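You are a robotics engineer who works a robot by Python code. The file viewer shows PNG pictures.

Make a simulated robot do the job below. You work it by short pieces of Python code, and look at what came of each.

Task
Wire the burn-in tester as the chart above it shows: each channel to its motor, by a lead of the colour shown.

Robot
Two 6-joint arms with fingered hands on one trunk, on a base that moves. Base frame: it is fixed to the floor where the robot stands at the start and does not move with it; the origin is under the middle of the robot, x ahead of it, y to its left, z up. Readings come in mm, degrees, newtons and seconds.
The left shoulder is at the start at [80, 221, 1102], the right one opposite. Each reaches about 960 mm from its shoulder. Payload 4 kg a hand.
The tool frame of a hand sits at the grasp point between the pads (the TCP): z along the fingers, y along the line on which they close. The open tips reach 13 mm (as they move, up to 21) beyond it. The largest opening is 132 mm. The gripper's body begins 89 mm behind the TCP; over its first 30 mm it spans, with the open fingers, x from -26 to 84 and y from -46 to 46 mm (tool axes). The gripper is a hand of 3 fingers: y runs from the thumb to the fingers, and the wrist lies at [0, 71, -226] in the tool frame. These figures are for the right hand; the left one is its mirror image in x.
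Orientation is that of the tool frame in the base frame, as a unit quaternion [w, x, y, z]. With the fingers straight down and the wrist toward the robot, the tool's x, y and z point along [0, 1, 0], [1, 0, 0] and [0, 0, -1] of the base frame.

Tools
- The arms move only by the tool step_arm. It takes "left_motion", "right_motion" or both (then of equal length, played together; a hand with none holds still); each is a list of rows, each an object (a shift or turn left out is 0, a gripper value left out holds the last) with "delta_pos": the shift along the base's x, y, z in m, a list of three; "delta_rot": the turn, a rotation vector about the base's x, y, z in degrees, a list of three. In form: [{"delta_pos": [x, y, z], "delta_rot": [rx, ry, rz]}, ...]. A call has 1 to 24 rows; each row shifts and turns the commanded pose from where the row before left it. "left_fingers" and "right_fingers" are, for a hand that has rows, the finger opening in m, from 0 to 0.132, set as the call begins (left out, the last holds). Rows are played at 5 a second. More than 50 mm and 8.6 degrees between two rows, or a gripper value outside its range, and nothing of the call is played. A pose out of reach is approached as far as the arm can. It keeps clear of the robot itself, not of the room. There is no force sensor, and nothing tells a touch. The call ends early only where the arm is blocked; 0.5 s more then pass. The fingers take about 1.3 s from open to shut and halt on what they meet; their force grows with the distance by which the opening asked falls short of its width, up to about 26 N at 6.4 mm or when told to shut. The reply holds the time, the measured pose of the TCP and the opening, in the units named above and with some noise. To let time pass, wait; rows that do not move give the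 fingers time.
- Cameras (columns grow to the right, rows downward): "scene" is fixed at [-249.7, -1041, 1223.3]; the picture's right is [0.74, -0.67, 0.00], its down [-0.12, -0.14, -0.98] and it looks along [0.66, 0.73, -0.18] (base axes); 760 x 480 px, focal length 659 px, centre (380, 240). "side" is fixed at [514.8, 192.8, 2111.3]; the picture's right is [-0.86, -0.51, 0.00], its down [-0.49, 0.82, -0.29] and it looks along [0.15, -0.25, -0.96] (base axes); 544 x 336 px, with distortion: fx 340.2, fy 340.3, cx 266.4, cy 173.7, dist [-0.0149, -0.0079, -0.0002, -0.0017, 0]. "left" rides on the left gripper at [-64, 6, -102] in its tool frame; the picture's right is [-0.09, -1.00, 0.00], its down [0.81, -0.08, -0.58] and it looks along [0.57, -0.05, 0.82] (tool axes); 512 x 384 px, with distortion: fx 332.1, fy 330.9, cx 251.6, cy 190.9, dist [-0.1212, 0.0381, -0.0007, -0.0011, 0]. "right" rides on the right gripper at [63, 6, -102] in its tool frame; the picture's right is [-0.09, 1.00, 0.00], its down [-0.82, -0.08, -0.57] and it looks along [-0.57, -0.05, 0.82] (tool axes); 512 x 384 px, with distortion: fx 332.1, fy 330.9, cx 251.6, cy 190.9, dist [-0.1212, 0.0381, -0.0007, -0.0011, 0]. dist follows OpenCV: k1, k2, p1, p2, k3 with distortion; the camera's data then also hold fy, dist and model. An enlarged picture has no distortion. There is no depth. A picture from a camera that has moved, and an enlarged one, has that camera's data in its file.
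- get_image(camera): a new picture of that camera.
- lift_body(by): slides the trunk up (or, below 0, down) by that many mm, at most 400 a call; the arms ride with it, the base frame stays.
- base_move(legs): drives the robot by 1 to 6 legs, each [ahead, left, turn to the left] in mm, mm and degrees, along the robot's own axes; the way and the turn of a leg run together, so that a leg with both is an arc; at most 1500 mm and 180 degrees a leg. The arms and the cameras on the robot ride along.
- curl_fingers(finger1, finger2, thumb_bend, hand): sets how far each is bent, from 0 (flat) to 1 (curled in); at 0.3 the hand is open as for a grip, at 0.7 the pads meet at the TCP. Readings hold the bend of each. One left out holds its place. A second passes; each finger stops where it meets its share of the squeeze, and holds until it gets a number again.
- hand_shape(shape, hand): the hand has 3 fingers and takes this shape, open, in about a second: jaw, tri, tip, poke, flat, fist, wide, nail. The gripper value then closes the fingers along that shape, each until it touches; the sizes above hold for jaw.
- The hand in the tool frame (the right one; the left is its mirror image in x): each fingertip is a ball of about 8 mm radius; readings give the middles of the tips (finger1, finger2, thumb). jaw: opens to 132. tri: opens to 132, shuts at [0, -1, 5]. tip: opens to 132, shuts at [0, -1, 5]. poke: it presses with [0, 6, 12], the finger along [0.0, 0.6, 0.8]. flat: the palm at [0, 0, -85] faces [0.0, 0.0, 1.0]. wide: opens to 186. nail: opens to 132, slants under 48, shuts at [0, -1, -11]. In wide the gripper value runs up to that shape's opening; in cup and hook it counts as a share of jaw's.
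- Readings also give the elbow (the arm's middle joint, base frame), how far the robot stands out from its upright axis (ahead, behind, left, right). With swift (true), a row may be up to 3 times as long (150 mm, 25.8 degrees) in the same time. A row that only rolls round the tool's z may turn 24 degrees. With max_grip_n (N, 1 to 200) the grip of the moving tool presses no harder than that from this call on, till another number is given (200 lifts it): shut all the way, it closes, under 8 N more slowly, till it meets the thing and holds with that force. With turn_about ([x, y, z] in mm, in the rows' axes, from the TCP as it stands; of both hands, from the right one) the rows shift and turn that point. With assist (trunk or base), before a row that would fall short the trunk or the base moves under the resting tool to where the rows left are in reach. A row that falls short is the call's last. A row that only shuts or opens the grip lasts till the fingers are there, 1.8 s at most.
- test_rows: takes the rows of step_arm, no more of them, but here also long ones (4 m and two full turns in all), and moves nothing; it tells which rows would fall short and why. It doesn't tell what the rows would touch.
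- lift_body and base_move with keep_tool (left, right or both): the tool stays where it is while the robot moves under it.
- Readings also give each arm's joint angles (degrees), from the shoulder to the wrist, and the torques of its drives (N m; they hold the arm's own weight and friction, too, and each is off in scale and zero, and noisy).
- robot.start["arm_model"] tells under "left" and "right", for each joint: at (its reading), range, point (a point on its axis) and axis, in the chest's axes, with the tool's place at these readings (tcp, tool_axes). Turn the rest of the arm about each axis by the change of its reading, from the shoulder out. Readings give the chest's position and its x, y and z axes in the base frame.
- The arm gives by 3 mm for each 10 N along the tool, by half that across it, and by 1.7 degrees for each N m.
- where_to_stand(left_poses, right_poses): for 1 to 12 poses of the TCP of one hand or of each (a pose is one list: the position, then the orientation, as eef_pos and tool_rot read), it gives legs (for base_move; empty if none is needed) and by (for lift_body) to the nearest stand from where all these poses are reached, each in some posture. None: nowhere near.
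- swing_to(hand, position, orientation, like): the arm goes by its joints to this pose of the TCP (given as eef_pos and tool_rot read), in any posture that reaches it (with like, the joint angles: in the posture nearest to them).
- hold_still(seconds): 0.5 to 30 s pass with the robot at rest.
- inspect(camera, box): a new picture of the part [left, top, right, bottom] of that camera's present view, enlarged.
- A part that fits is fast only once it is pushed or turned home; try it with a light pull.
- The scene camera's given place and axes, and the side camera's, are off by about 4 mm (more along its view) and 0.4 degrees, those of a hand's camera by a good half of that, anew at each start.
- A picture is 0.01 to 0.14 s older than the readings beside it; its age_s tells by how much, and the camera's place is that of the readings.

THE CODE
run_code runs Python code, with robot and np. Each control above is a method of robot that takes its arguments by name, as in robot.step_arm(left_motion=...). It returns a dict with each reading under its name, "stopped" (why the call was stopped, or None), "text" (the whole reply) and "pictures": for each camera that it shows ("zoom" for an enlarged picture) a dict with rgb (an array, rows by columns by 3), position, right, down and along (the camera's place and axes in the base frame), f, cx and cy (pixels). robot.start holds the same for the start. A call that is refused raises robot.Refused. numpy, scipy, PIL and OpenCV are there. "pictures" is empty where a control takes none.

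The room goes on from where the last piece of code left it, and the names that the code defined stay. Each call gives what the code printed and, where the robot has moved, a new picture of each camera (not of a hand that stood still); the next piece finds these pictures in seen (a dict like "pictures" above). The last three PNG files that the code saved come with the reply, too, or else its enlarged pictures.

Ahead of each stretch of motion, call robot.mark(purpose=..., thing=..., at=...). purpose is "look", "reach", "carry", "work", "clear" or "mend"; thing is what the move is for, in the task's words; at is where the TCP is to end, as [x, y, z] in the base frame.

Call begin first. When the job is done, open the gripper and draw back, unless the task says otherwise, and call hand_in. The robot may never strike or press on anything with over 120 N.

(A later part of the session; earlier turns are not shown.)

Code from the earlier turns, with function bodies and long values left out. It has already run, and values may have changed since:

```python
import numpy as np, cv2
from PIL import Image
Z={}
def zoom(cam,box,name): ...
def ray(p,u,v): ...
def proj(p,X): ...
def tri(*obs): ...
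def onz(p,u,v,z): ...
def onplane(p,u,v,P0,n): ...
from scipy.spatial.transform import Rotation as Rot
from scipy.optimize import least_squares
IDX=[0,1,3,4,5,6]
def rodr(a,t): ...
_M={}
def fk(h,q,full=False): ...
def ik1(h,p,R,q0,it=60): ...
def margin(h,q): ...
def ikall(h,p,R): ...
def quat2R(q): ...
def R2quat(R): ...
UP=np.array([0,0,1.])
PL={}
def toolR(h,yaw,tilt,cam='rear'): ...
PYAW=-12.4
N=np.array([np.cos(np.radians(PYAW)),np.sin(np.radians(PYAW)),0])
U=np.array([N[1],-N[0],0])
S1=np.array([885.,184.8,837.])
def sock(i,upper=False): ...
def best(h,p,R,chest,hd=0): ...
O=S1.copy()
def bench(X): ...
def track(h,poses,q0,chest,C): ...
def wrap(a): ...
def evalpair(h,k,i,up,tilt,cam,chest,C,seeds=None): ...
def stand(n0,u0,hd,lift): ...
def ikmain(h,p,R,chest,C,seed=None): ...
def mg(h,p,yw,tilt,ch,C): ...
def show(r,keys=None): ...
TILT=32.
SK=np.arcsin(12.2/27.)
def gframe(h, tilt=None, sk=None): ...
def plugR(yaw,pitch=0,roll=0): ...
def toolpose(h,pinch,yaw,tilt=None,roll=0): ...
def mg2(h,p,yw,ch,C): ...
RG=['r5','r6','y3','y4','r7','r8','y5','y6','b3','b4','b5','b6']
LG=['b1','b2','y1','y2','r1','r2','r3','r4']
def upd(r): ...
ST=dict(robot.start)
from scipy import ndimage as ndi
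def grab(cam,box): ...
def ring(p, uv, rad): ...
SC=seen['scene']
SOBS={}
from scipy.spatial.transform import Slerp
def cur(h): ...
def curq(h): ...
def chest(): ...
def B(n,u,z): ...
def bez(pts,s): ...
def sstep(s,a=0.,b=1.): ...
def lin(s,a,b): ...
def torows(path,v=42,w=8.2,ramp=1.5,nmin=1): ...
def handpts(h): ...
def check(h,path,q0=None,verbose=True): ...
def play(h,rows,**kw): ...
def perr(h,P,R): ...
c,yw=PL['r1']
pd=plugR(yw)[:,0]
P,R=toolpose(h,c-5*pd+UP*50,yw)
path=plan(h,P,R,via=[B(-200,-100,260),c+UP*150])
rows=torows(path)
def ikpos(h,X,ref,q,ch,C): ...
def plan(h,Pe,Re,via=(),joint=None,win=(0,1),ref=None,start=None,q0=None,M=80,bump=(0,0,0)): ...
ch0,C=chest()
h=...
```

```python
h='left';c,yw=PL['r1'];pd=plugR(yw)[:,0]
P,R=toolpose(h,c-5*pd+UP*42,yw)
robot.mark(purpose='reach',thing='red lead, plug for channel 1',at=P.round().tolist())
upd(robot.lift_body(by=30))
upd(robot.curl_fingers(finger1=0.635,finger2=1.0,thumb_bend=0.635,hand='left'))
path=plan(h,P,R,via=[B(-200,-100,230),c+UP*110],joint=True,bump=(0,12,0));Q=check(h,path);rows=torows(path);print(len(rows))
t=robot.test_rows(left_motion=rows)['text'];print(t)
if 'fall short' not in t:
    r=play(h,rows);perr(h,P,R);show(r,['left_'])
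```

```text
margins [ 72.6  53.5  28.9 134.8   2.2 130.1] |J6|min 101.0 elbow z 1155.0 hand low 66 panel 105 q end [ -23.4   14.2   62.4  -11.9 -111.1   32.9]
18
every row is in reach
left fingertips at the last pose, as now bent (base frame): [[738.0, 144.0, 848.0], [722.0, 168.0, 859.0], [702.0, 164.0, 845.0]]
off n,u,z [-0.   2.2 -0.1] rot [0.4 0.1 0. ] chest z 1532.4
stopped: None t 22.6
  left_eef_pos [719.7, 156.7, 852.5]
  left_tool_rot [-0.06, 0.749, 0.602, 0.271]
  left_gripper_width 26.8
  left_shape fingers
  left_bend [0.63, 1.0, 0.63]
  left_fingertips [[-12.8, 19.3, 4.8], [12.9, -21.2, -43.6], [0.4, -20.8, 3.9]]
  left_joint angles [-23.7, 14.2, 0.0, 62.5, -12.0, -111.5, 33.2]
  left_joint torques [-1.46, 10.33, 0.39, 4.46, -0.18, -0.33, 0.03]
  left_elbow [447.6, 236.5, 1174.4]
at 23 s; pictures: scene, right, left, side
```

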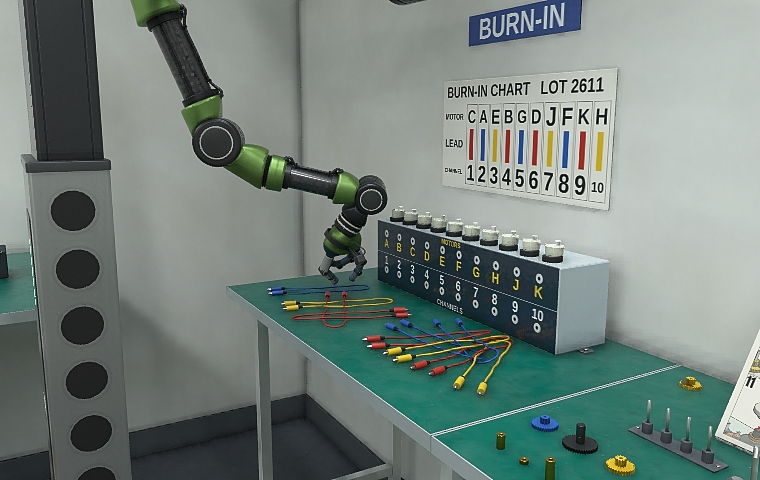

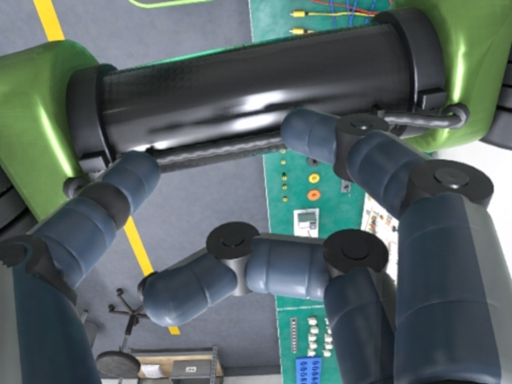

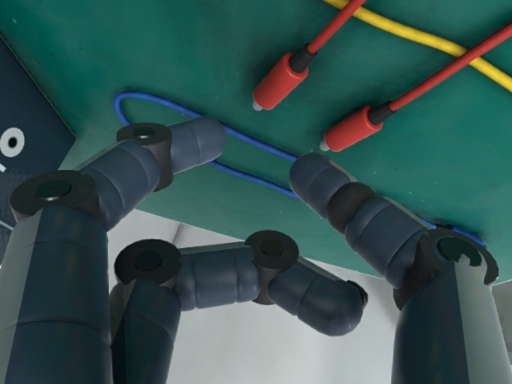

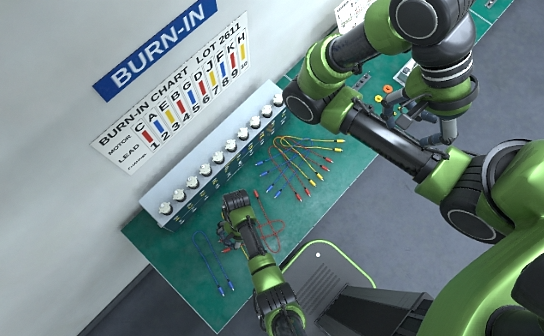

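```python
BL,BR,PINL=26.,6.,9.2
def cmask(im,col):
    f=cv2.GaussianBlur(im.astype(np.float32),(0,0),0.9);R,G,Bc=f[...,0],f[...,1],f[...,2];S=R+G+Bc+30
    if col=='r': return (R-np.maximum(G,Bc))/S>0.10
    if col=='y': return ((np.minimum(R,G*1.3)-Bc)/S>0.14)
    if col=='b': return ((Bc-G)/S>0.13)&((Bc-R)/S>0.24)
TH=np.linspace(0,2*np.pi,40,endpoint=False)
def cyl(c,d,s0,s1,r0,r1=None):
    r1=r0 if r1 is None else r1
    a=np.cross(d,UP);a/=np.linalg.norm(a);b=np.cross(d,a);ci=np.cos(TH)[:,None]*a+np.sin(TH)[:,None]*b
    return np.r_[c+s0*d+r0*ci,c+s1*d+r1*ci]
def body(c,d): return np.r_[cyl(c,d,-BL/2+.5,BL/2-.5,BR),cyl(c,d,-BL/2,BL/2,BR-.5)]
def hull(p,X):
    uv=proj(p,X);i=cv2.convexHull(uv.astype(np.float32),returnPoints=False)[:,0];return uv[i]
def sdist(H,pts):
    e=np.roll(H,-1,0)-H;L=np.linalg.norm(e,axis=1);k=L>1e-6;e=e[k]/L[k,None];Hh=H[k];n=np.c_[e[:,1],-e[:,0]]
    n*=np.sign(((Hh-H.mean(0))*n).sum(1))[:,None]
    return (pts@n.T-(Hh*n).sum(1)).max(1)
def dirv(yaw,pitch=0): return plugR(yaw,pitch)[:,0]
def sph(c,r):
    g=np.array([[np.cos(a)*np.cos(b),np.sin(a)*np.cos(b),np.sin(b)] for a in TH[::2] for b in np.linspace(-1.4,1.4,9)]);return c+r*g
def fingerhulls(p,h,r=9.):
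    P,R=cur(h);out=[]
    for t,dv in ((ST[h+'_fingertips'][0],(0,.7,-.7)),(ST[h+'_fingertips'][2],(0,-.6,-.8))):
        t=np.array(t);out.append(hull(p,np.r_[sph(P+R@t,r),sph(P+R@(t+25*np.array(dv)),r+1)]))
    return out
def ppmm(p,X): return p['f']/((X-p['position'])@p['along'])
def plugpts(p,c,d,col,occ=(),grow=5):
    m=cmask(p['rgb'],col);k=ppmm(p,c)
    H=hull(p,body(c,d));roi=np.zeros(m.shape,np.uint8);cv2.fillConvexPoly(roi,H.round().astype(np.int32),1)
    big=ndi.distance_transform_edt(roi==0)<grow*k
    m=ndi.binary_fill_holes(m)
    ks=max(3,int(4.6*k)|1);core=cv2.morphologyEx((m&big).astype(np.uint8),cv2.MORPH_OPEN,cv2.getStructuringElement(cv2.MORPH_ELLIPSE,(ks,ks)))
    lab,n=ndi.label(core)
    if n==0:return np.zeros((0,2))
    ov=ndi.sum(roi,lab,range(1,n+1));keep=np.isin(lab,1+np.nonzero(ov>0.3*ov.max())[0])
    m2=m&(ndi.distance_transform_edt(~keep)<1.3*k)
    cs=cv2.findContours(m2.astype(np.uint8),cv2.RETR_EXTERNAL,cv2.CHAIN_APPROX_NONE)[0]
    pts=np.concatenate([x[:,0] for x in cs]);edge=ndi.binary_dilation(~m,np.ones((3,3)))
    pts=pts[edge[pts[:,1],pts[:,0]]].astype(float)+.5
    for Ho in occ: pts=pts[sdist(Ho,pts)>0.7*k]
    return pts[::max(1,len(pts)//250)]
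def overlay(p,c,d,pts=None,extra=(),marks=()):
    im=p['rgb'].copy()
    for X in (body(c,d),np.r_[cyl(c,d,BL/2,BL/2+PINL-1.6,2.6),cyl(c,d,BL/2,BL/2+PINL,1.2)],cyl(c,d,-BL/2-9,-BL/2,2.5,3.5)):
        cv2.polylines(im,[((hull(p,X)-.5)*16).round().astype(np.int32)],True,(255,255,255),1,cv2.LINE_AA,4)
    if pts is not None:
        for q in pts[::3]: cv2.circle(im,(int(q[0]),int(q[1])),1,(0,255,255),-1)
    for H in extra: cv2.polylines(im,[((H-.5)*16).round().astype(np.int32)],True,(255,0,255),1,cv2.LINE_AA,4)
    for q in marks: cv2.drawMarker(im,(int(q[0]),int(q[1])),(255,128,0),cv2.MARKER_CROSS,12,1)
    return im
def around(cam,X,mm,pic=None):
    p=robot.get_image(camera=cam)['pictures'][cam] if pic is None else pic
    uv=proj(p,X);k=ppmm(p,X);H,W=p['rgb'].shape[:2];w=min(mm*k,W/2);hh=w*H/W
    x=np.clip(uv[0],w,W-w);y=np.clip(uv[1],hh,H-hh)
    return grab(cam,[x-w,y-hh,x+w,y+hh])
def fitplug(views,c,yaw,col,zfix=None,pitch=0,free_pitch=False,grow=6,prior=None):
    x=np.r_[c,yaw,pitch].astype(float);x0=x.copy()
    for it in range(3):
        PT=[plugpts(p,x[:3],dirv(x[3],x[4]),col,occ,grow if it==0 else 3) for p,occ in views]
        def res(x):
            X=body(x[:3],dirv(x[3],x[4]));r=[(sdist(hull(p,X),pts)+.5)/ppmm(p,x[:3])/0.25 for (p,_),pts in zip(views,PT) if len(pts)]
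            return np.concatenate(r)
        def res2(x):
            r=res(x);s=3. if it==0 else 1.;r=np.sign(r)*np.sqrt(np.log1p((r/s)**2))*s
            e=[(x[2]-zfix)*50 if zfix is not None else 0,0 if free_pitch else (x[4]-pitch)*50]
            return np.r_[r,e,prior(x) if prior else []]
        x=least_squares(res2,x,diff_step=None,x_scale=[1,1,1,3,3]).x
    r=res(x)*0.25
    return x,PT,(np.median(np.abs(r)),np.mean(np.abs(r)<0.4),len(r))
p=around('left',PL['r1'][0],38,seen['left']);Z['a']=p
x,PT,q=fitplug([(p,fingerhulls(p,'left'))],*PL['r1'],'r');print(x,q,bench(x[:3]))
Image.fromarray(overlay(p,x[:3],dirv(x[3],x[4]),PT[0])).save('a.png')
p2=around('left',PL['r2'][0],38,seen['left'])
x2,PT,q=fitplug([(p2,fingerhulls(p2,'left'))],*PL['r2'],'r');print(x2,q,bench(x2[:3]))
Pc,Rc=cur('left')
p3=around('left',Pc+Rc@gframe('left')[1],32,seen['left']);Z['t']=p3
tips=[Pc+Rc@np.array(t) for t in ST['left_fingertips']]
Image.fromarray(overlay(p3,x[:3],dirv(x[3]),extra=[hull(p3,sph(t,8)) for t in tips])).save('b.png')
p4=around('scene',PL['r1'][0]+UP*20,70,seen['scene'])
Image.fromarray(overlay(p4,x[:3],dirv(x[3]),extra=[hull(p4,sph(t,8)) for t in tips])).save('c.png')
```

```text
[719.9 154.  808.3  50.7  -0. ] (np.float64(0.05715536990070209), np.float64(0.8141592920353983), 339) [-154.7   65.5   10.3]
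[688.7 180.9 807.4  49.4  -0. ] (np.float64(0.0674724220916573), np.float64(0.8366834170854272), 398) [-190.9   45.9    9.4]
at 23 s; pictures: a.png, b.png, c.png
```

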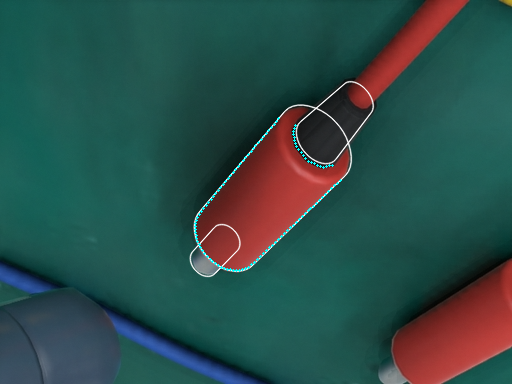

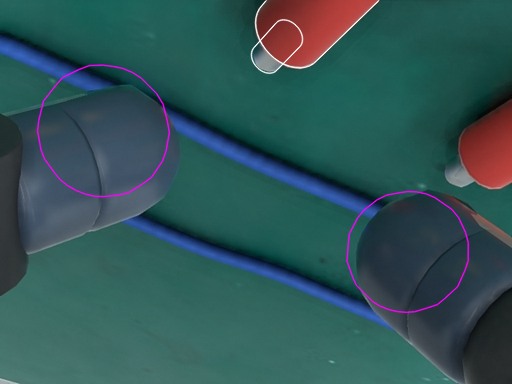

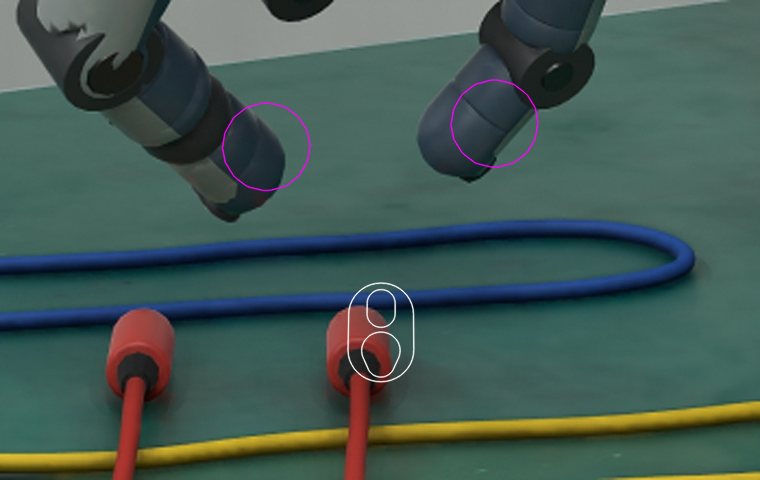

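```python
CAL={'scene':np.zeros(6),'left':np.zeros(6),'right':np.zeros(6),'side':np.zeros(6)}
def meta(p): return {k:v for k,v in p.items() if k!='rgb'}
def fix(p,cam,c=None):
    c=CAL[cam] if c is None else c
    Uu,_,Vt=np.linalg.svd(np.array([p['right'],p['down'],p['along']]).T);Rm=Uu@Vt
    q=dict(p);q['position']=np.array(p['position'])+Rm@c[:3];R2=Rm@Rot.from_rotvec(c[3:],degrees=True).as_matrix()
    q['right'],q['down'],q['along']=R2.T;return q
PAN=np.array([0,0,0,0.])   # n,u,z,yaw corrections of the socket grid
def sockm(i,up,pan=None):
    pan=PAN if pan is None else pan
    a=np.radians(PYAW+pan[3]);u=np.array([np.sin(a),-np.cos(a),0])
    return S1+U*279+N*pan[0]+U*pan[1]+UP*pan[2]+u*62*(i-5.5)+UP*95*up
OBS=[]  # (cam, meta, uv, target, sigma mm)
for (i,up),(m,uv) in SOBS.items(): OBS.append(('scene',m,uv,('s',i,up),0.3))
FREE={}
def tipobs(cam,p,X,uv,sig=0.7): OBS.append((cam,meta(p),np.array(uv,float),('x',np.array(X)),sig))
Pc,Rc=cur('left');ft=np.array(ST['left_fingertips'])
tf=Pc+Rc@(ft[0]+np.array([0,-.7,.7]));tt=Pc+Rc@(ft[2]+np.array([0,.6,.8]))
tipobs('left',p3,tf,(116,148));tipobs('left',p3,tt,(416,260));tipobs('scene',p4,tf,(461,135));tipobs('scene',p4,tt,(242,166))
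R0=quat2R(robot.start['right_tool_rot']);T0=np.array([272.3,-202.3,1150.7])
for t,uv in (([12.4,20.6,6.0],(433,303)),([-12,20.5,6.0],(500,307)),([-.3,-22.3,4.8],(265,317))): tipobs('scene',Z['tips'],T0+R0@np.array(t),uv)
for t,uv in (([12.4,20.6,6.0],(328,122)),([-12,20.5,6.0],(328,221)),([-.3,-22.3,4.8],(111,190))): tipobs('right',Z['tipsr'],T0+R0@np.array(t),uv)
for k,pp,xx in (('r1',p,x),('r2',p2,x2)):
    FREE[k]=xx[:3].copy();OBS.append(('left',meta(pp),proj(pp,xx[:3]),('p',k),0.3))
OBS.append(('scene',meta(p4),np.array([359.,352.]),('p','r1'),0.3));OBS.append(('scene',meta(p4),np.array([141.,355.]),('p','r2'),0.3))
ps=around('left',sock(1),30,seen['left']);b=ring(ps,proj(ps,sock(1)),9*ppmm(ps,sock(1)));print(b)
if b: OBS.append(('left',meta(ps),b[1],('s',1,0),0.4))
ZT=800.
def bundle(verbose=True):
    global PAN,ZT
    names=list(FREE);cams=['scene','left','right']
    def un(v): return {c:v[6*i:6*i+6] for i,c in enumerate(cams)},v[18:22],v[22],{k:v[23+3*i:26+3*i] for i,k in enumerate(names)}
    def res(v,split=False):
        cal,pan,zt,fr=un(v);r=[]
        for cam,m,uv,t,sg in OBS:
            X=sockm(t[1],t[2],pan) if t[0]=='s' else t[1] if t[0]=='x' else fr[t[1]]
            q=fix(m,cam,cal[cam]);r.append((proj(q,X)-uv)/ppmm(q,X)/(1 if split else sg))
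        if split:return r
        r+=[cal['scene']/[4,4,6,.4,.4,.4],cal['left']/[2,2,2.5,.25,.25,.25],cal['right']/[2,2,2.5,.25,.25,.25],pan/[6,6,6,.5],[(zt-800)/5]]
        r+=[[(fr[k][2]-zt-6)/0.3] for k in names]
        return np.concatenate(r)
    v=np.r_[CAL['scene'],CAL['left'],CAL['right'],PAN,ZT,np.concatenate([FREE[k] for k in names])]
    s=least_squares(res,v);cal,PAN,ZT,fr=un(s.x);CAL.update(cal);FREE.update(fr)
    sd_=np.sqrt(np.diag(np.linalg.inv(s.jac.T@s.jac)))
    if verbose:
        with np.printoptions(precision=2):
            for c in cams:print(c,CAL[c])
            print('pan',PAN,'+-',sd_[18:22],'ZT',round(ZT,2),'+-',sd_[22].round(2))
            print([(o[0][0],o[3][0],tuple(r.round(1).tolist())) for o,r in zip(OBS,res(s.x,True))][20:])
bundle();print(FREE)
```

```text
(np.float64(52.07793155858522), array([ 68. , 200.6]), array([ 71.1, 201.9]), 144.0964813232422, np.float64(0.13317871951648041))
scene [ 1.24 -2.11 -4.58  0.02  0.16 -0.01]
left [-1.26 -2.07  2.91  0.06  0.1   0.06]
right [ 0.56  0.9   2.   -0.05  0.03 -0.08]
pan [ 1.46  3.9   2.05 -0.03] +- [1.22 2.17 0.79 0.1 ] ZT 800.56 +- 0.66
[('l', 'x', (-0.1, -0.5)), ('l', 'x', (-0.3, 0.5)), ('s', 'x', (0.1, 1.1)), ('s', 'x', (-0.3, -0.7)), ('s', 'x', (-0.5, -0.0)), ('s', 'x', (0.3, 0.7)), ('s', 'x', (0.3, -0.8)), ('r', 'x', (-0.3, -1.1)), ('r', 'x', (-0.5, 0.3)), ('r', 'x', (0.8, 0.9)), ('l', 'p', (-0.0, -0.0)), ('l', 'p', (0.0, -0.0)), ('s', 'p', (-0.0, 0.0)), ('s', 'p', (-0.0, -0.0)), ('l', 's', (0.1, -0.0))]
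{'r1': array([721.6, 154.1, 806.6]), 'r2': array([690.7, 179.7, 806.5])}
at 23 s; pictures: 059_zoom.png
```

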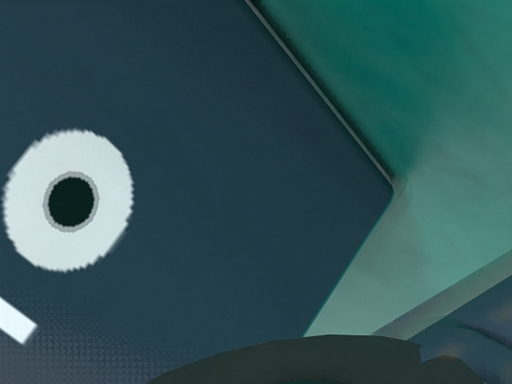

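```python
def gframe(h,tilt=None,sk=None):
    t=np.radians(TILT if tilt is None else tilt);sk=SK if sk is None else sk
    m=1 if h=='right' else -1
    p0=np.array([-m*np.cos(sk),np.sin(sk),0]);z=np.array([0,0,1.])
    p=np.cos(t)*p0+np.sin(t)*z;up=np.sin(t)*p0-np.cos(t)*z
    return np.array([p,np.cross(up,p),up]).T,np.array([6.2*m,-0.5,4.4])
ROLL={'left':3.,'right':-3.}
def sceneview(X,mm=60,name=None,h=None,plug=None):
    p=fix(around('scene',X,mm,SC),'scene');ex=[]
    if h: 
        Pc,Rc=cur(h);ex=[hull(p,sph(Pc+Rc@np.array(t),8)) for t in ST[h+'_fingertips']]
    if name:
        im=overlay(p,*plug,extra=ex) if plug is not None else p['rgb']
        Image.fromarray(im).save(name)
    return p
def handpic(h,X,mm):
    m=robot.get_image(camera=h)['pictures'][h];return fix(around(h,X,mm,m),h)
h='left';c=FREE['r1'].copy();yw=50.7;pd=dirv(yw)
pin=c-5*pd;pin[2]=ZT+10
P,R=toolpose(h,pin,yw,roll=ROLL[h])
robot.mark(purpose='reach',thing='red lead, plug for channel 1',at=P.round().tolist())
path=plan(h,P,R,via=[pin+UP*22],win=(0,.6));check(h,path)
r=play(h,torows(path,v=14));perr(h,P,R);show(r,['left_f','left_b','left_joint t'])
sceneview(c,55,'a.png',h,(c,pd))
p=handpic(h,c,32);Image.fromarray(overlay(p,c,pd)).save('b.png')
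```

```text
margins [ 83.1  81.1  43.6 152.1   4.5 137.1] |J6|min 104.0 elbow z 1180.0 hand low 33 panel 89 q end [ -23.9   20.6   45.6  -11.3 -104.    34.9]
off n,u,z [0.7 0.9 1.8] rot [-0.   0.   0.1] chest z 1532.5
stopped: None t 24.2
  left_bend [0.63, 1.0, 0.63]
  left_fingertips [[-12.8, 19.3, 4.8], [12.9, -21.2, -43.6], [0.1, -20.2, 3.8]]
  left_joint torques [-0.75, 10.18, -0.25, 3.34, 0.29, 0.4, -0.31]
at 24 s; pictures: scene, left, side, a.png, b.png
```

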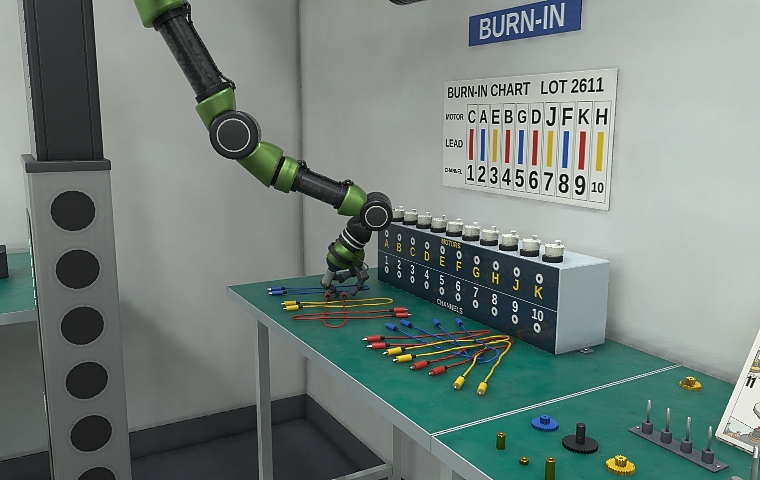

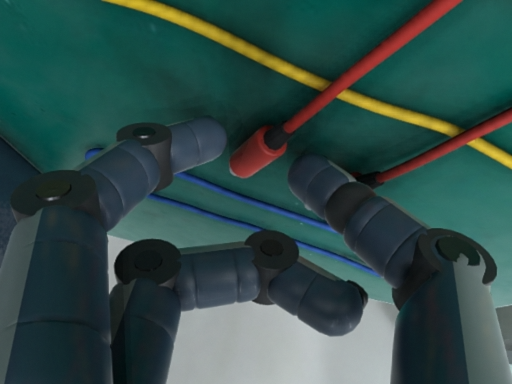

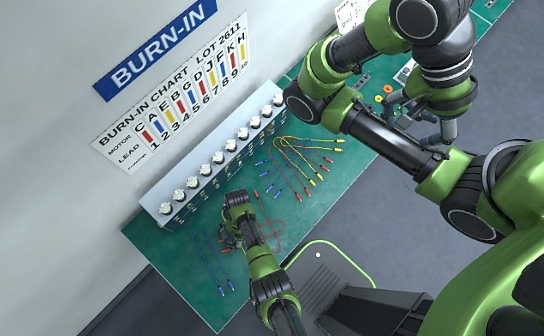

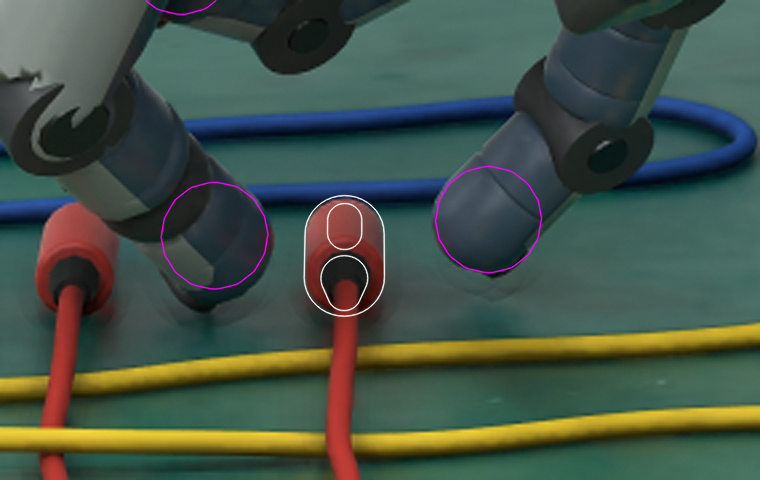

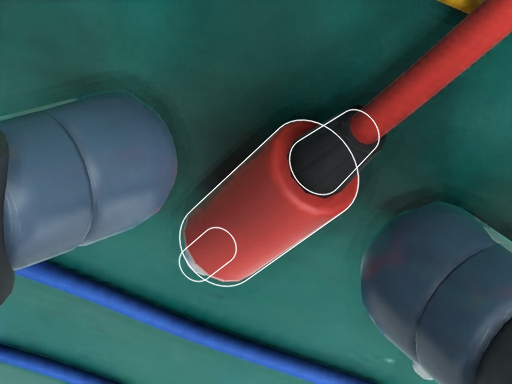

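```python
def shift(h,d,n=1,rot=(0,0,0),**kw):
    return upd(robot.step_arm(**{h+'_motion':[{'delta_pos':[float(x)/1000/n for x in d],'delta_rot':[float(x)/n for x in rot]}]*n},**kw))
def pinchinfo(h):
    Pc,Rc=cur(h);ft=np.array(ST[h+'_fingertips']);a=Pc+Rc@ft[0];b=Pc+Rc@ft[2]
    print('tips',ft[0],ft[2],'dist',np.linalg.norm(a-b).round(1),'heights',(a[2]-ZT).round(1),(b[2]-ZT).round(1),'bend',ST[h+'_bend'])
    return (a+b)/2
shift(h,[0,0,-1]);pinchinfo(h)
r=upd(robot.curl_fingers(finger1=0.72,thumb_bend=0.72,hand=h));pinchinfo(h);show(r,['left_joint t'])
sceneview(c,55,'a.png',h,(c,pd))
p=handpic(h,c,32);Image.fromarray(overlay(p,c,pd)).save('b.png')
```

```text
tips [-12.8  19.3   4.8] [ -0.4 -21.    3.3] dist 42.2 heights 10.3 10.0 bend [0.63, 1.0, 0.61]
tips [-12.7   7.    4.6] [ 0.  -7.6  0.9] dist 19.7 heights 8.4 14.9 bend [0.71, 1.0, 0.68]
stopped: None t 26.5
  left_joint torques [-1.44, 8.64, 0.14, 3.37, 0.37, -0.34, -0.12]
at 27 s; pictures: scene, left, side, a.png, b.png
```

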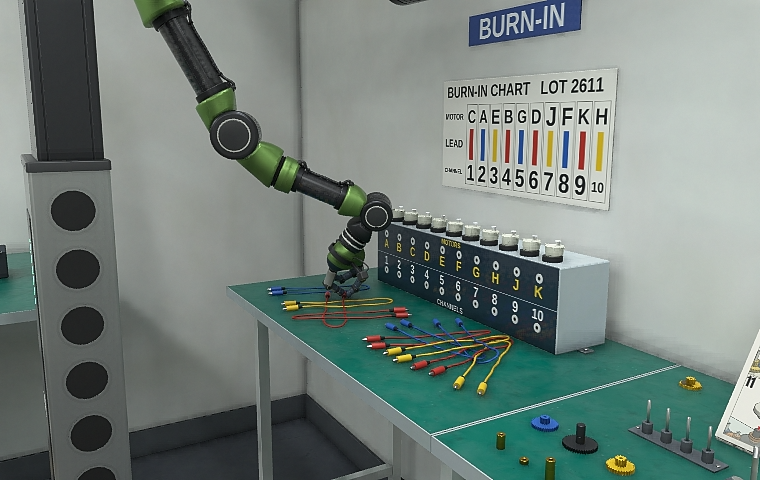

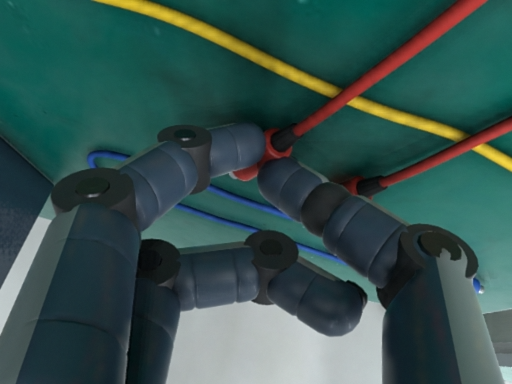

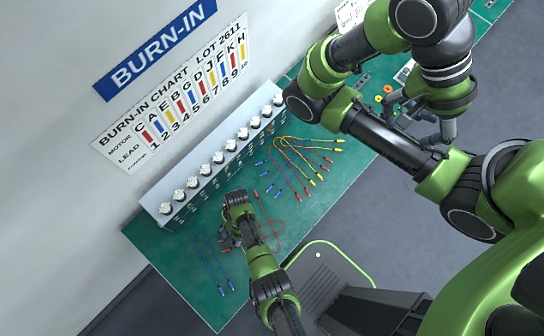

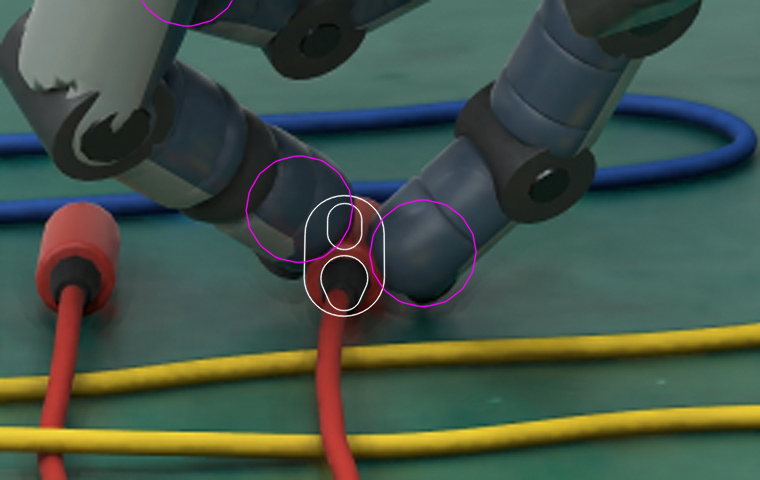

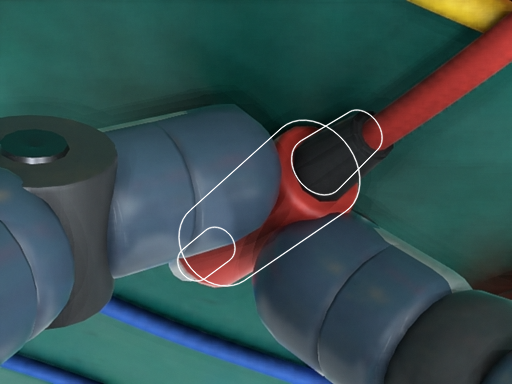

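```python
SK=np.radians(30);ROLL={'left':-2.,'right':2.}
robot.mark(purpose='mend',thing='grip on the red plug',at=cur(h)[0].round().tolist())
upd(robot.curl_fingers(finger1=0.63,thumb_bend=0.66,hand=h));pinchinfo(h)
p=handpic(h,c,32)
x,PT,q=fitplug([(p,fingerhulls(p,h,8.5))],c,yw,'r');print(x,q)
Image.fromarray(overlay(p,x[:3],dirv(x[3]),PT[0])).save('b.png')
ps=sceneview(c,55,'a.png',h,(x[:3],dirv(x[3])))
```

```text
tips [-11.3  19.4   4.9] [ -0.3 -13.    5.5] dist 34.2 heights 12.5 11.2 bend [0.63, 1.0, 0.68]
[725.3 162.4 801.4  50.5  -0. ] (np.float64(0.09874941439194532), np.float64(0.7662337662337663), 308)
at 28 s; pictures: scene, left, side, b.png, a.png
```

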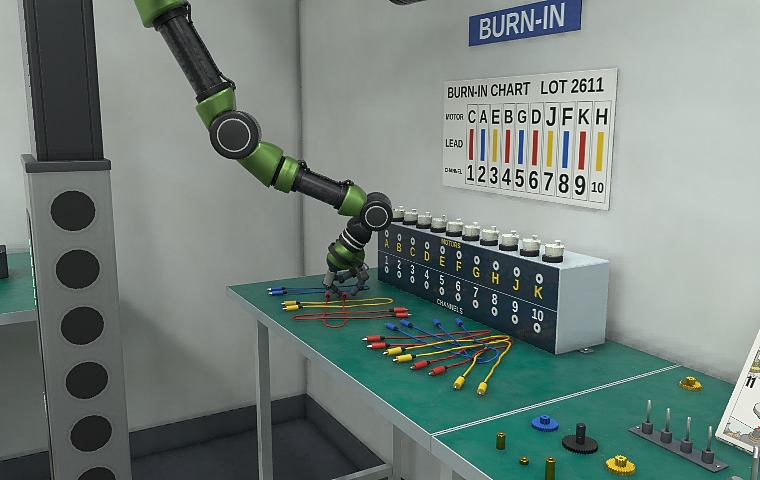

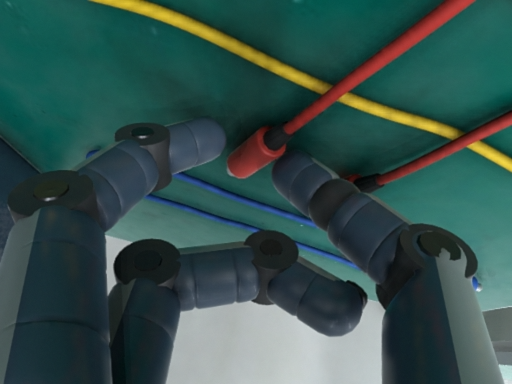

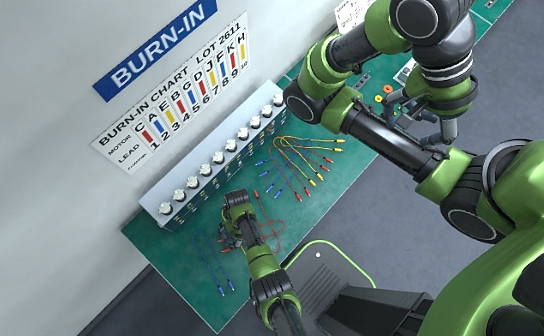

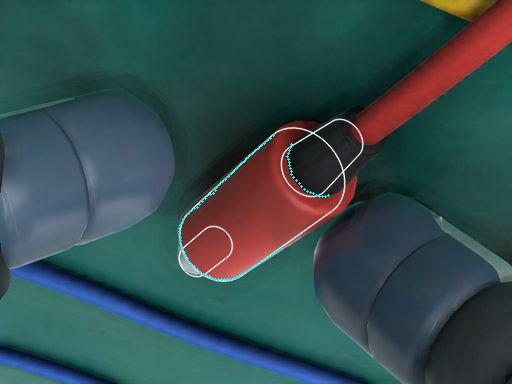

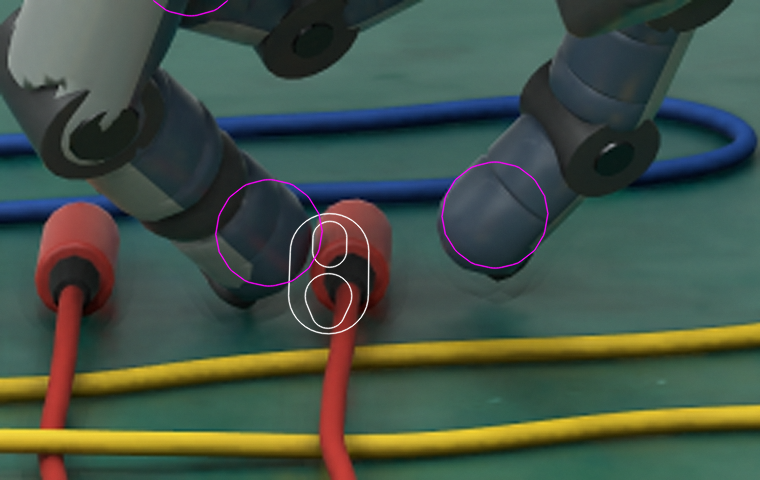

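```python
def fitplug(views,c,yaw,col,zfix=None,pitch=0,free_pitch=False,grow=6,prior=None):
    x=np.r_[c,yaw,pitch].astype(float)
    for it in range(4):
        PT=[]
        for p,occ in views:
            d=dirv(x[3],x[4]);occ=list(occ);front=(p['position']-x[:3])@d>0
            if it>0: occ.append(hull(p,cyl(x[:3],d,BL/2,BL/2+PINL,2.8) if front else cyl(x[:3],d,-BL/2-9,-BL/2,2.8,3.7)))
            PT.append(plugpts(p,x[:3],d,col,occ,grow if it==0 else 3))
        def res(x):
            X=body(x[:3],dirv(x[3],x[4]));r=[(sdist(hull(p,X),pts)+.5)/ppmm(p,x[:3])/0.25 for (p,_),pts in zip(views,PT) if len(pts)]
            return np.concatenate(r)
        def res2(x):
            r=res(x);s=np.where(r>0,6.,2.) if it==0 else np.where(r>0,2.,1.);r=np.sign(r)*np.sqrt(np.log1p((r/s)**2))*s
            e=[(x[2]-zfix)*50 if zfix is not None else 0,0 if free_pitch else (x[4]-pitch)*50]
            return np.r_[r,e,prior(x) if prior else []]
        x=least_squares(res2,x,x_scale=[1,1,1,3,3]).x
    r=res(x)*0.25
    return x,PT,(round(float(np.median(np.abs(r))),2),round(float(np.mean(np.abs(r)<0.4)),2),len(r))
x,PT,q=fitplug([(p,[])],c,yw,'r');print(x,q)
x,PT,q=fitplug([(p,[]),(ps,[])],c,yw,'r');print(x,q)
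Image.fromarray(overlay(p,x[:3],dirv(x[3]),PT[0])).save('b.png');Image.fromarray(overlay(ps,x[:3],dirv(x[3]),PT[1])).save('a.png')
perr(h,P-UP,R)
```

```text
[723.4 158.4 803.6  49.2  -0. ] (0.1, 0.97, 291)
[721.2 152.4 806.6  50.5  -0. ] (0.27, 0.6, 626)
off n,u,z [1.9 2.  2.6] rot [-0.2  0.1  0. ] chest z 1532.4
at 28 s; pictures: b.png, a.png
```

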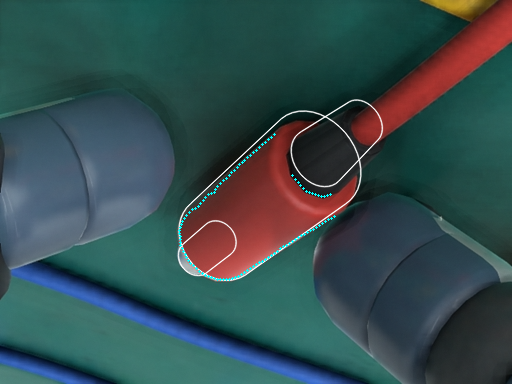

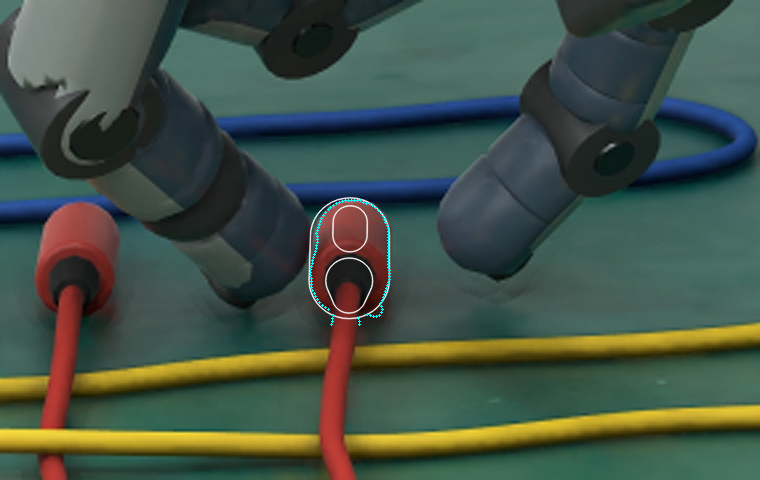

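```python
c=x[:3].copy();yw=x[3]
Pc,Rc=cur(h);th_=np.array(ST['left_fingertips'][2]);ff=np.array([-12.2,7.5,4.8])
for ro in (0,1,2,3):
    _,Rn=toolpose(h,c,yw,roll=ro);print(ro,(Rn@(ff-th_))@plugR(yw),(Rc@(ff-th_))@plugR(yw))
_,Rn=toolpose(h,c,yw,roll=2.5)
d=Rc@th_-Rn@th_
shift(h,d,1,Rot.from_matrix(Rn@Rc.T).as_rotvec(degrees=True));pinchinfo(h)
r=upd(robot.curl_fingers(finger1=0.74,hand=h));pinchinfo(h);show(r,['left_joint t'])
sceneview(c,55,'a.png',h,(c,pd))
p=handpic(h,c,32);Image.fromarray(overlay(p,c,pd)).save('b.png')
```

```text
0 [ -0.4 -23.7   0.6] [ -1.4 -23.6  -1.3]
1 [ -0.4 -23.7   0.2] [ -1.4 -23.6  -1.3]
2 [ -0.4 -23.7  -0.3] [ -1.4 -23.6  -1.3]
3 [ -0.4 -23.7  -0.7] [ -1.4 -23.6  -1.3]
tips [-11.3  19.4   4.9] [  0.3 -17.1   4.3] dist 38.3 heights 14.8 12.7 bend [0.63, 1.0, 0.65]
tips [-12.4  -0.3  -2.2] [  0.  -17.8   5.7] dist 22.9 heights 16.1 11.5 bend [0.75, 1.0, 0.67]
stopped: None t 30.3
  left_joint torques [0.3, 9.61, -0.04, 2.98, 0.03, 1.16, -0.3]
at 31 s; pictures: scene, left, side, a.png, b.png
```

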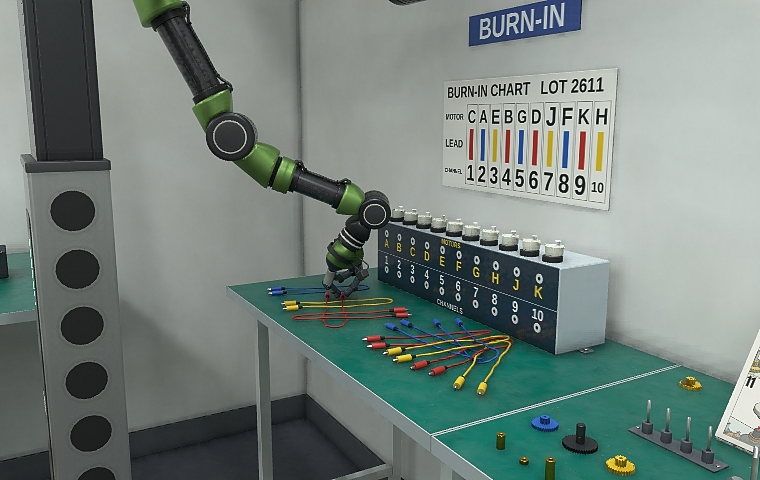

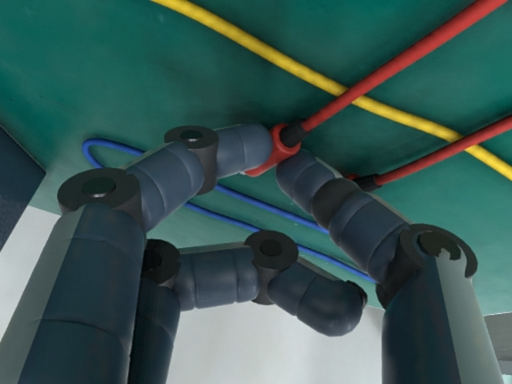

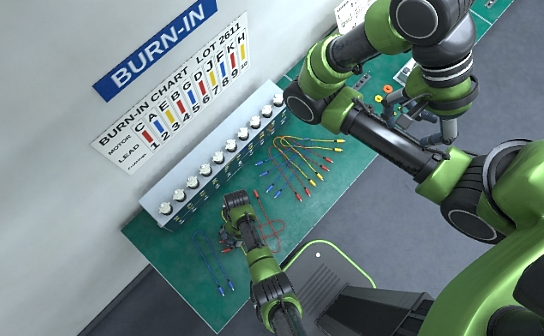

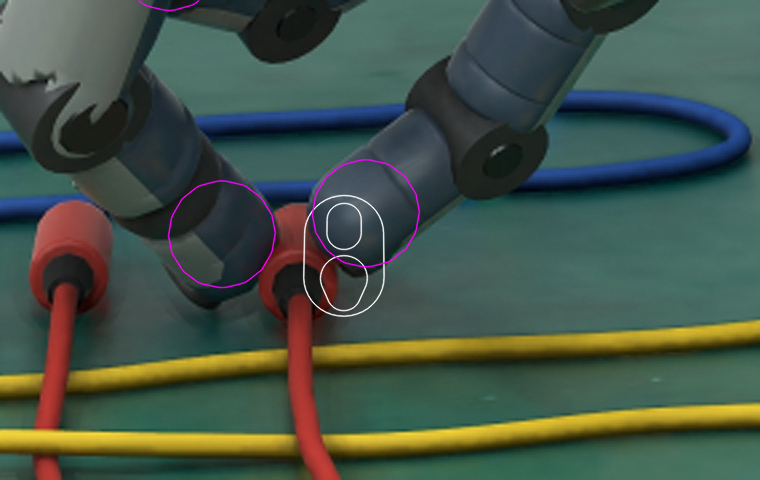

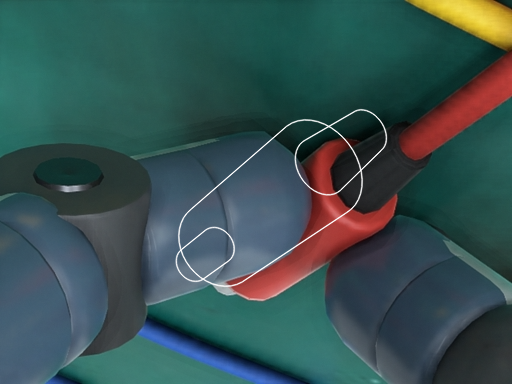

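```python
def tcp(h): 
    Pc,Rc=cur(h);print('pinch',(Pc+Rc@gframe(h)[1]-UP*ZT).round(2),'torq',ST[h+'_joint torques'])
tcp(h)
upd(robot.curl_fingers(finger1=0.62,hand=h));pinchinfo(h);tcp(h)
upd(robot.curl_fingers(thumb_bend=0.695,hand=h));pinchinfo(h);tcp(h)
p=handpic(h,c,32);ps=sceneview(c,55)
x,PT,q=fitplug([(p,[]),(ps,[])],c,yw,'r');print(x,q)
Image.fromarray(overlay(p,x[:3],dirv(x[3]),PT[0])).save('b.png')
ps=sceneview(c,55,'a.png',h,(x[:3],dirv(x[3])))
```

```text
pinch [718.  148.5  13.4] torq [0.3, 9.61, -0.04, 2.98, 0.03, 1.16, -0.3]
tips [-12.8  22.    4. ] [ -0.2 -15.7   7.3] dist 39.9 heights 15.8 10.7 bend [0.62, 1.0, 0.68]
pinch [718.3 148.1  13.6] torq [-0.12, 9.26, -0.16, 3.27, 0.06, 0.7, -0.11]
tips [-12.4  20.7   5.3] [-0.2 -9.5  3.9] dist 32.6 heights 11.5 11.7 bend [0.62, 1.0, 0.69]
pinch [719.  149.3  10.4] torq [-1.06, 10.95, 0.24, 3.73, -0.05, -0.25, 0.11]
[725.3 149.  805.8  43.6  -0. ] (0.19, 0.67, 578)
at 34 s; pictures: scene, left, side, b.png, a.png
```

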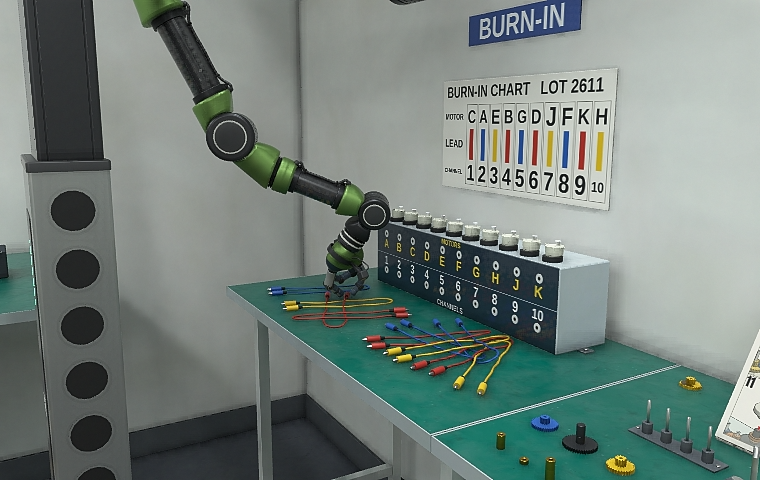

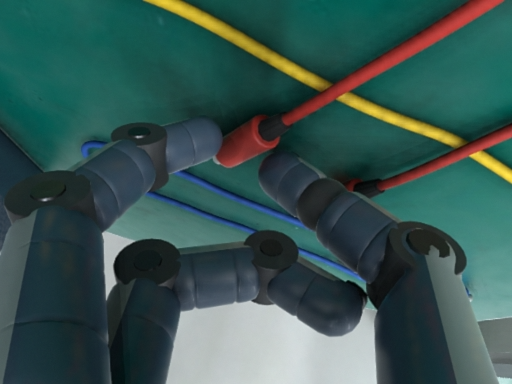

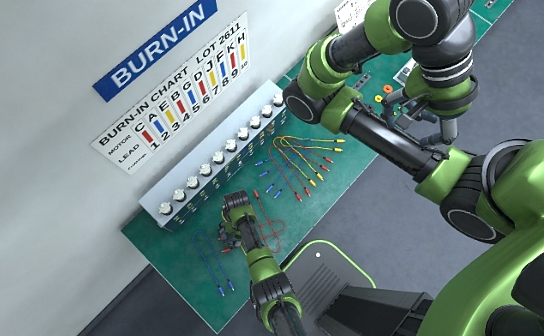

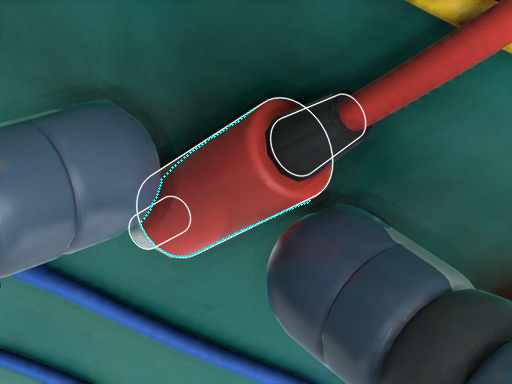

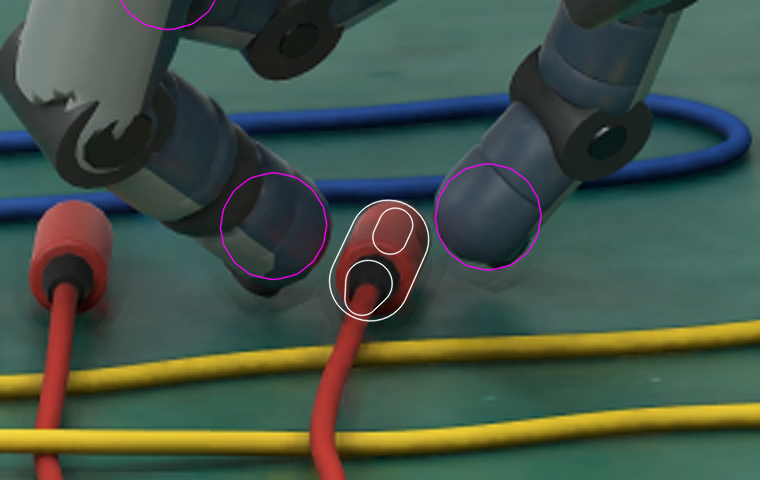

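```python
def gframe(h,tilt=None,sk=None):
    t=np.radians(TILT if tilt is None else tilt);sk=SK if sk is None else sk
    m=1 if h=='right' else -1
    p0=np.array([-m*np.cos(sk),np.sin(sk),0]);z=np.array([0,0,1.])
    p=np.cos(t)*p0+np.sin(t)*z;up=np.sin(t)*p0-np.cos(t)*z
    return np.array([p,np.cross(up,p),up]).T,np.array([6.2*m,0.7,4.4])
ROLL={'left':2.5,'right':-2.5}
def pickpose(h,c,yw,hz=8.7,side=2.0,back=5.):
    Rp=plugR(yw);pin=c-back*Rp[:,0]+Rp[:,1]*side*(1 if h=='left' else -1);pin[2]=ZT+hz
    return toolpose(h,pin,yw,roll=ROLL[h])
c=x[:3].copy();yw=x[3]+1;pd=dirv(yw)
P,R=pickpose(h,c,yw)
r=play(h,torows(plan(h,P,R),v=5,w=5,ramp=.5));perr(h,P,R);pinchinfo(h);tcp(h)
sceneview(c,55,'a.png',h,(c,pd))
upd(robot.curl_fingers(finger1=0.68,hand=h));pinchinfo(h);tcp(h)
sceneview(c,55,'c.png',h,(c,pd))
p=handpic(h,c,32);Image.fromarray(overlay(p,c,pd)).save('b.png')
```

```text
off n,u,z [ 0.5 -0.4 -0.1] rot [ 0.2 -0.1  0.1] chest z 1531.2
tips [-12.4  20.7   5.3] [  0.1 -11.4   3.6] dist 34.5 heights 9.4 9.6 bend [0.62, 1.0, 0.69]
pinch [721.  147.2   8.6] torq [-2.31, 8.52, -0.09, 3.26, 0.47, 0.07, -0.3]
tips [-11.8  11.3   5.9] [ -0.4 -11.7   3.9] dist 25.7 heights 10.3 12.2 bend [0.68, 1.0, 0.68]
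pinch [722.6 147.6  11.8] torq [-1.86, 7.38, -0.04, 2.69, 0.58, -0.08, -0.24]
at 36 s; pictures: scene, left, side, a.png, c.png, b.png
```

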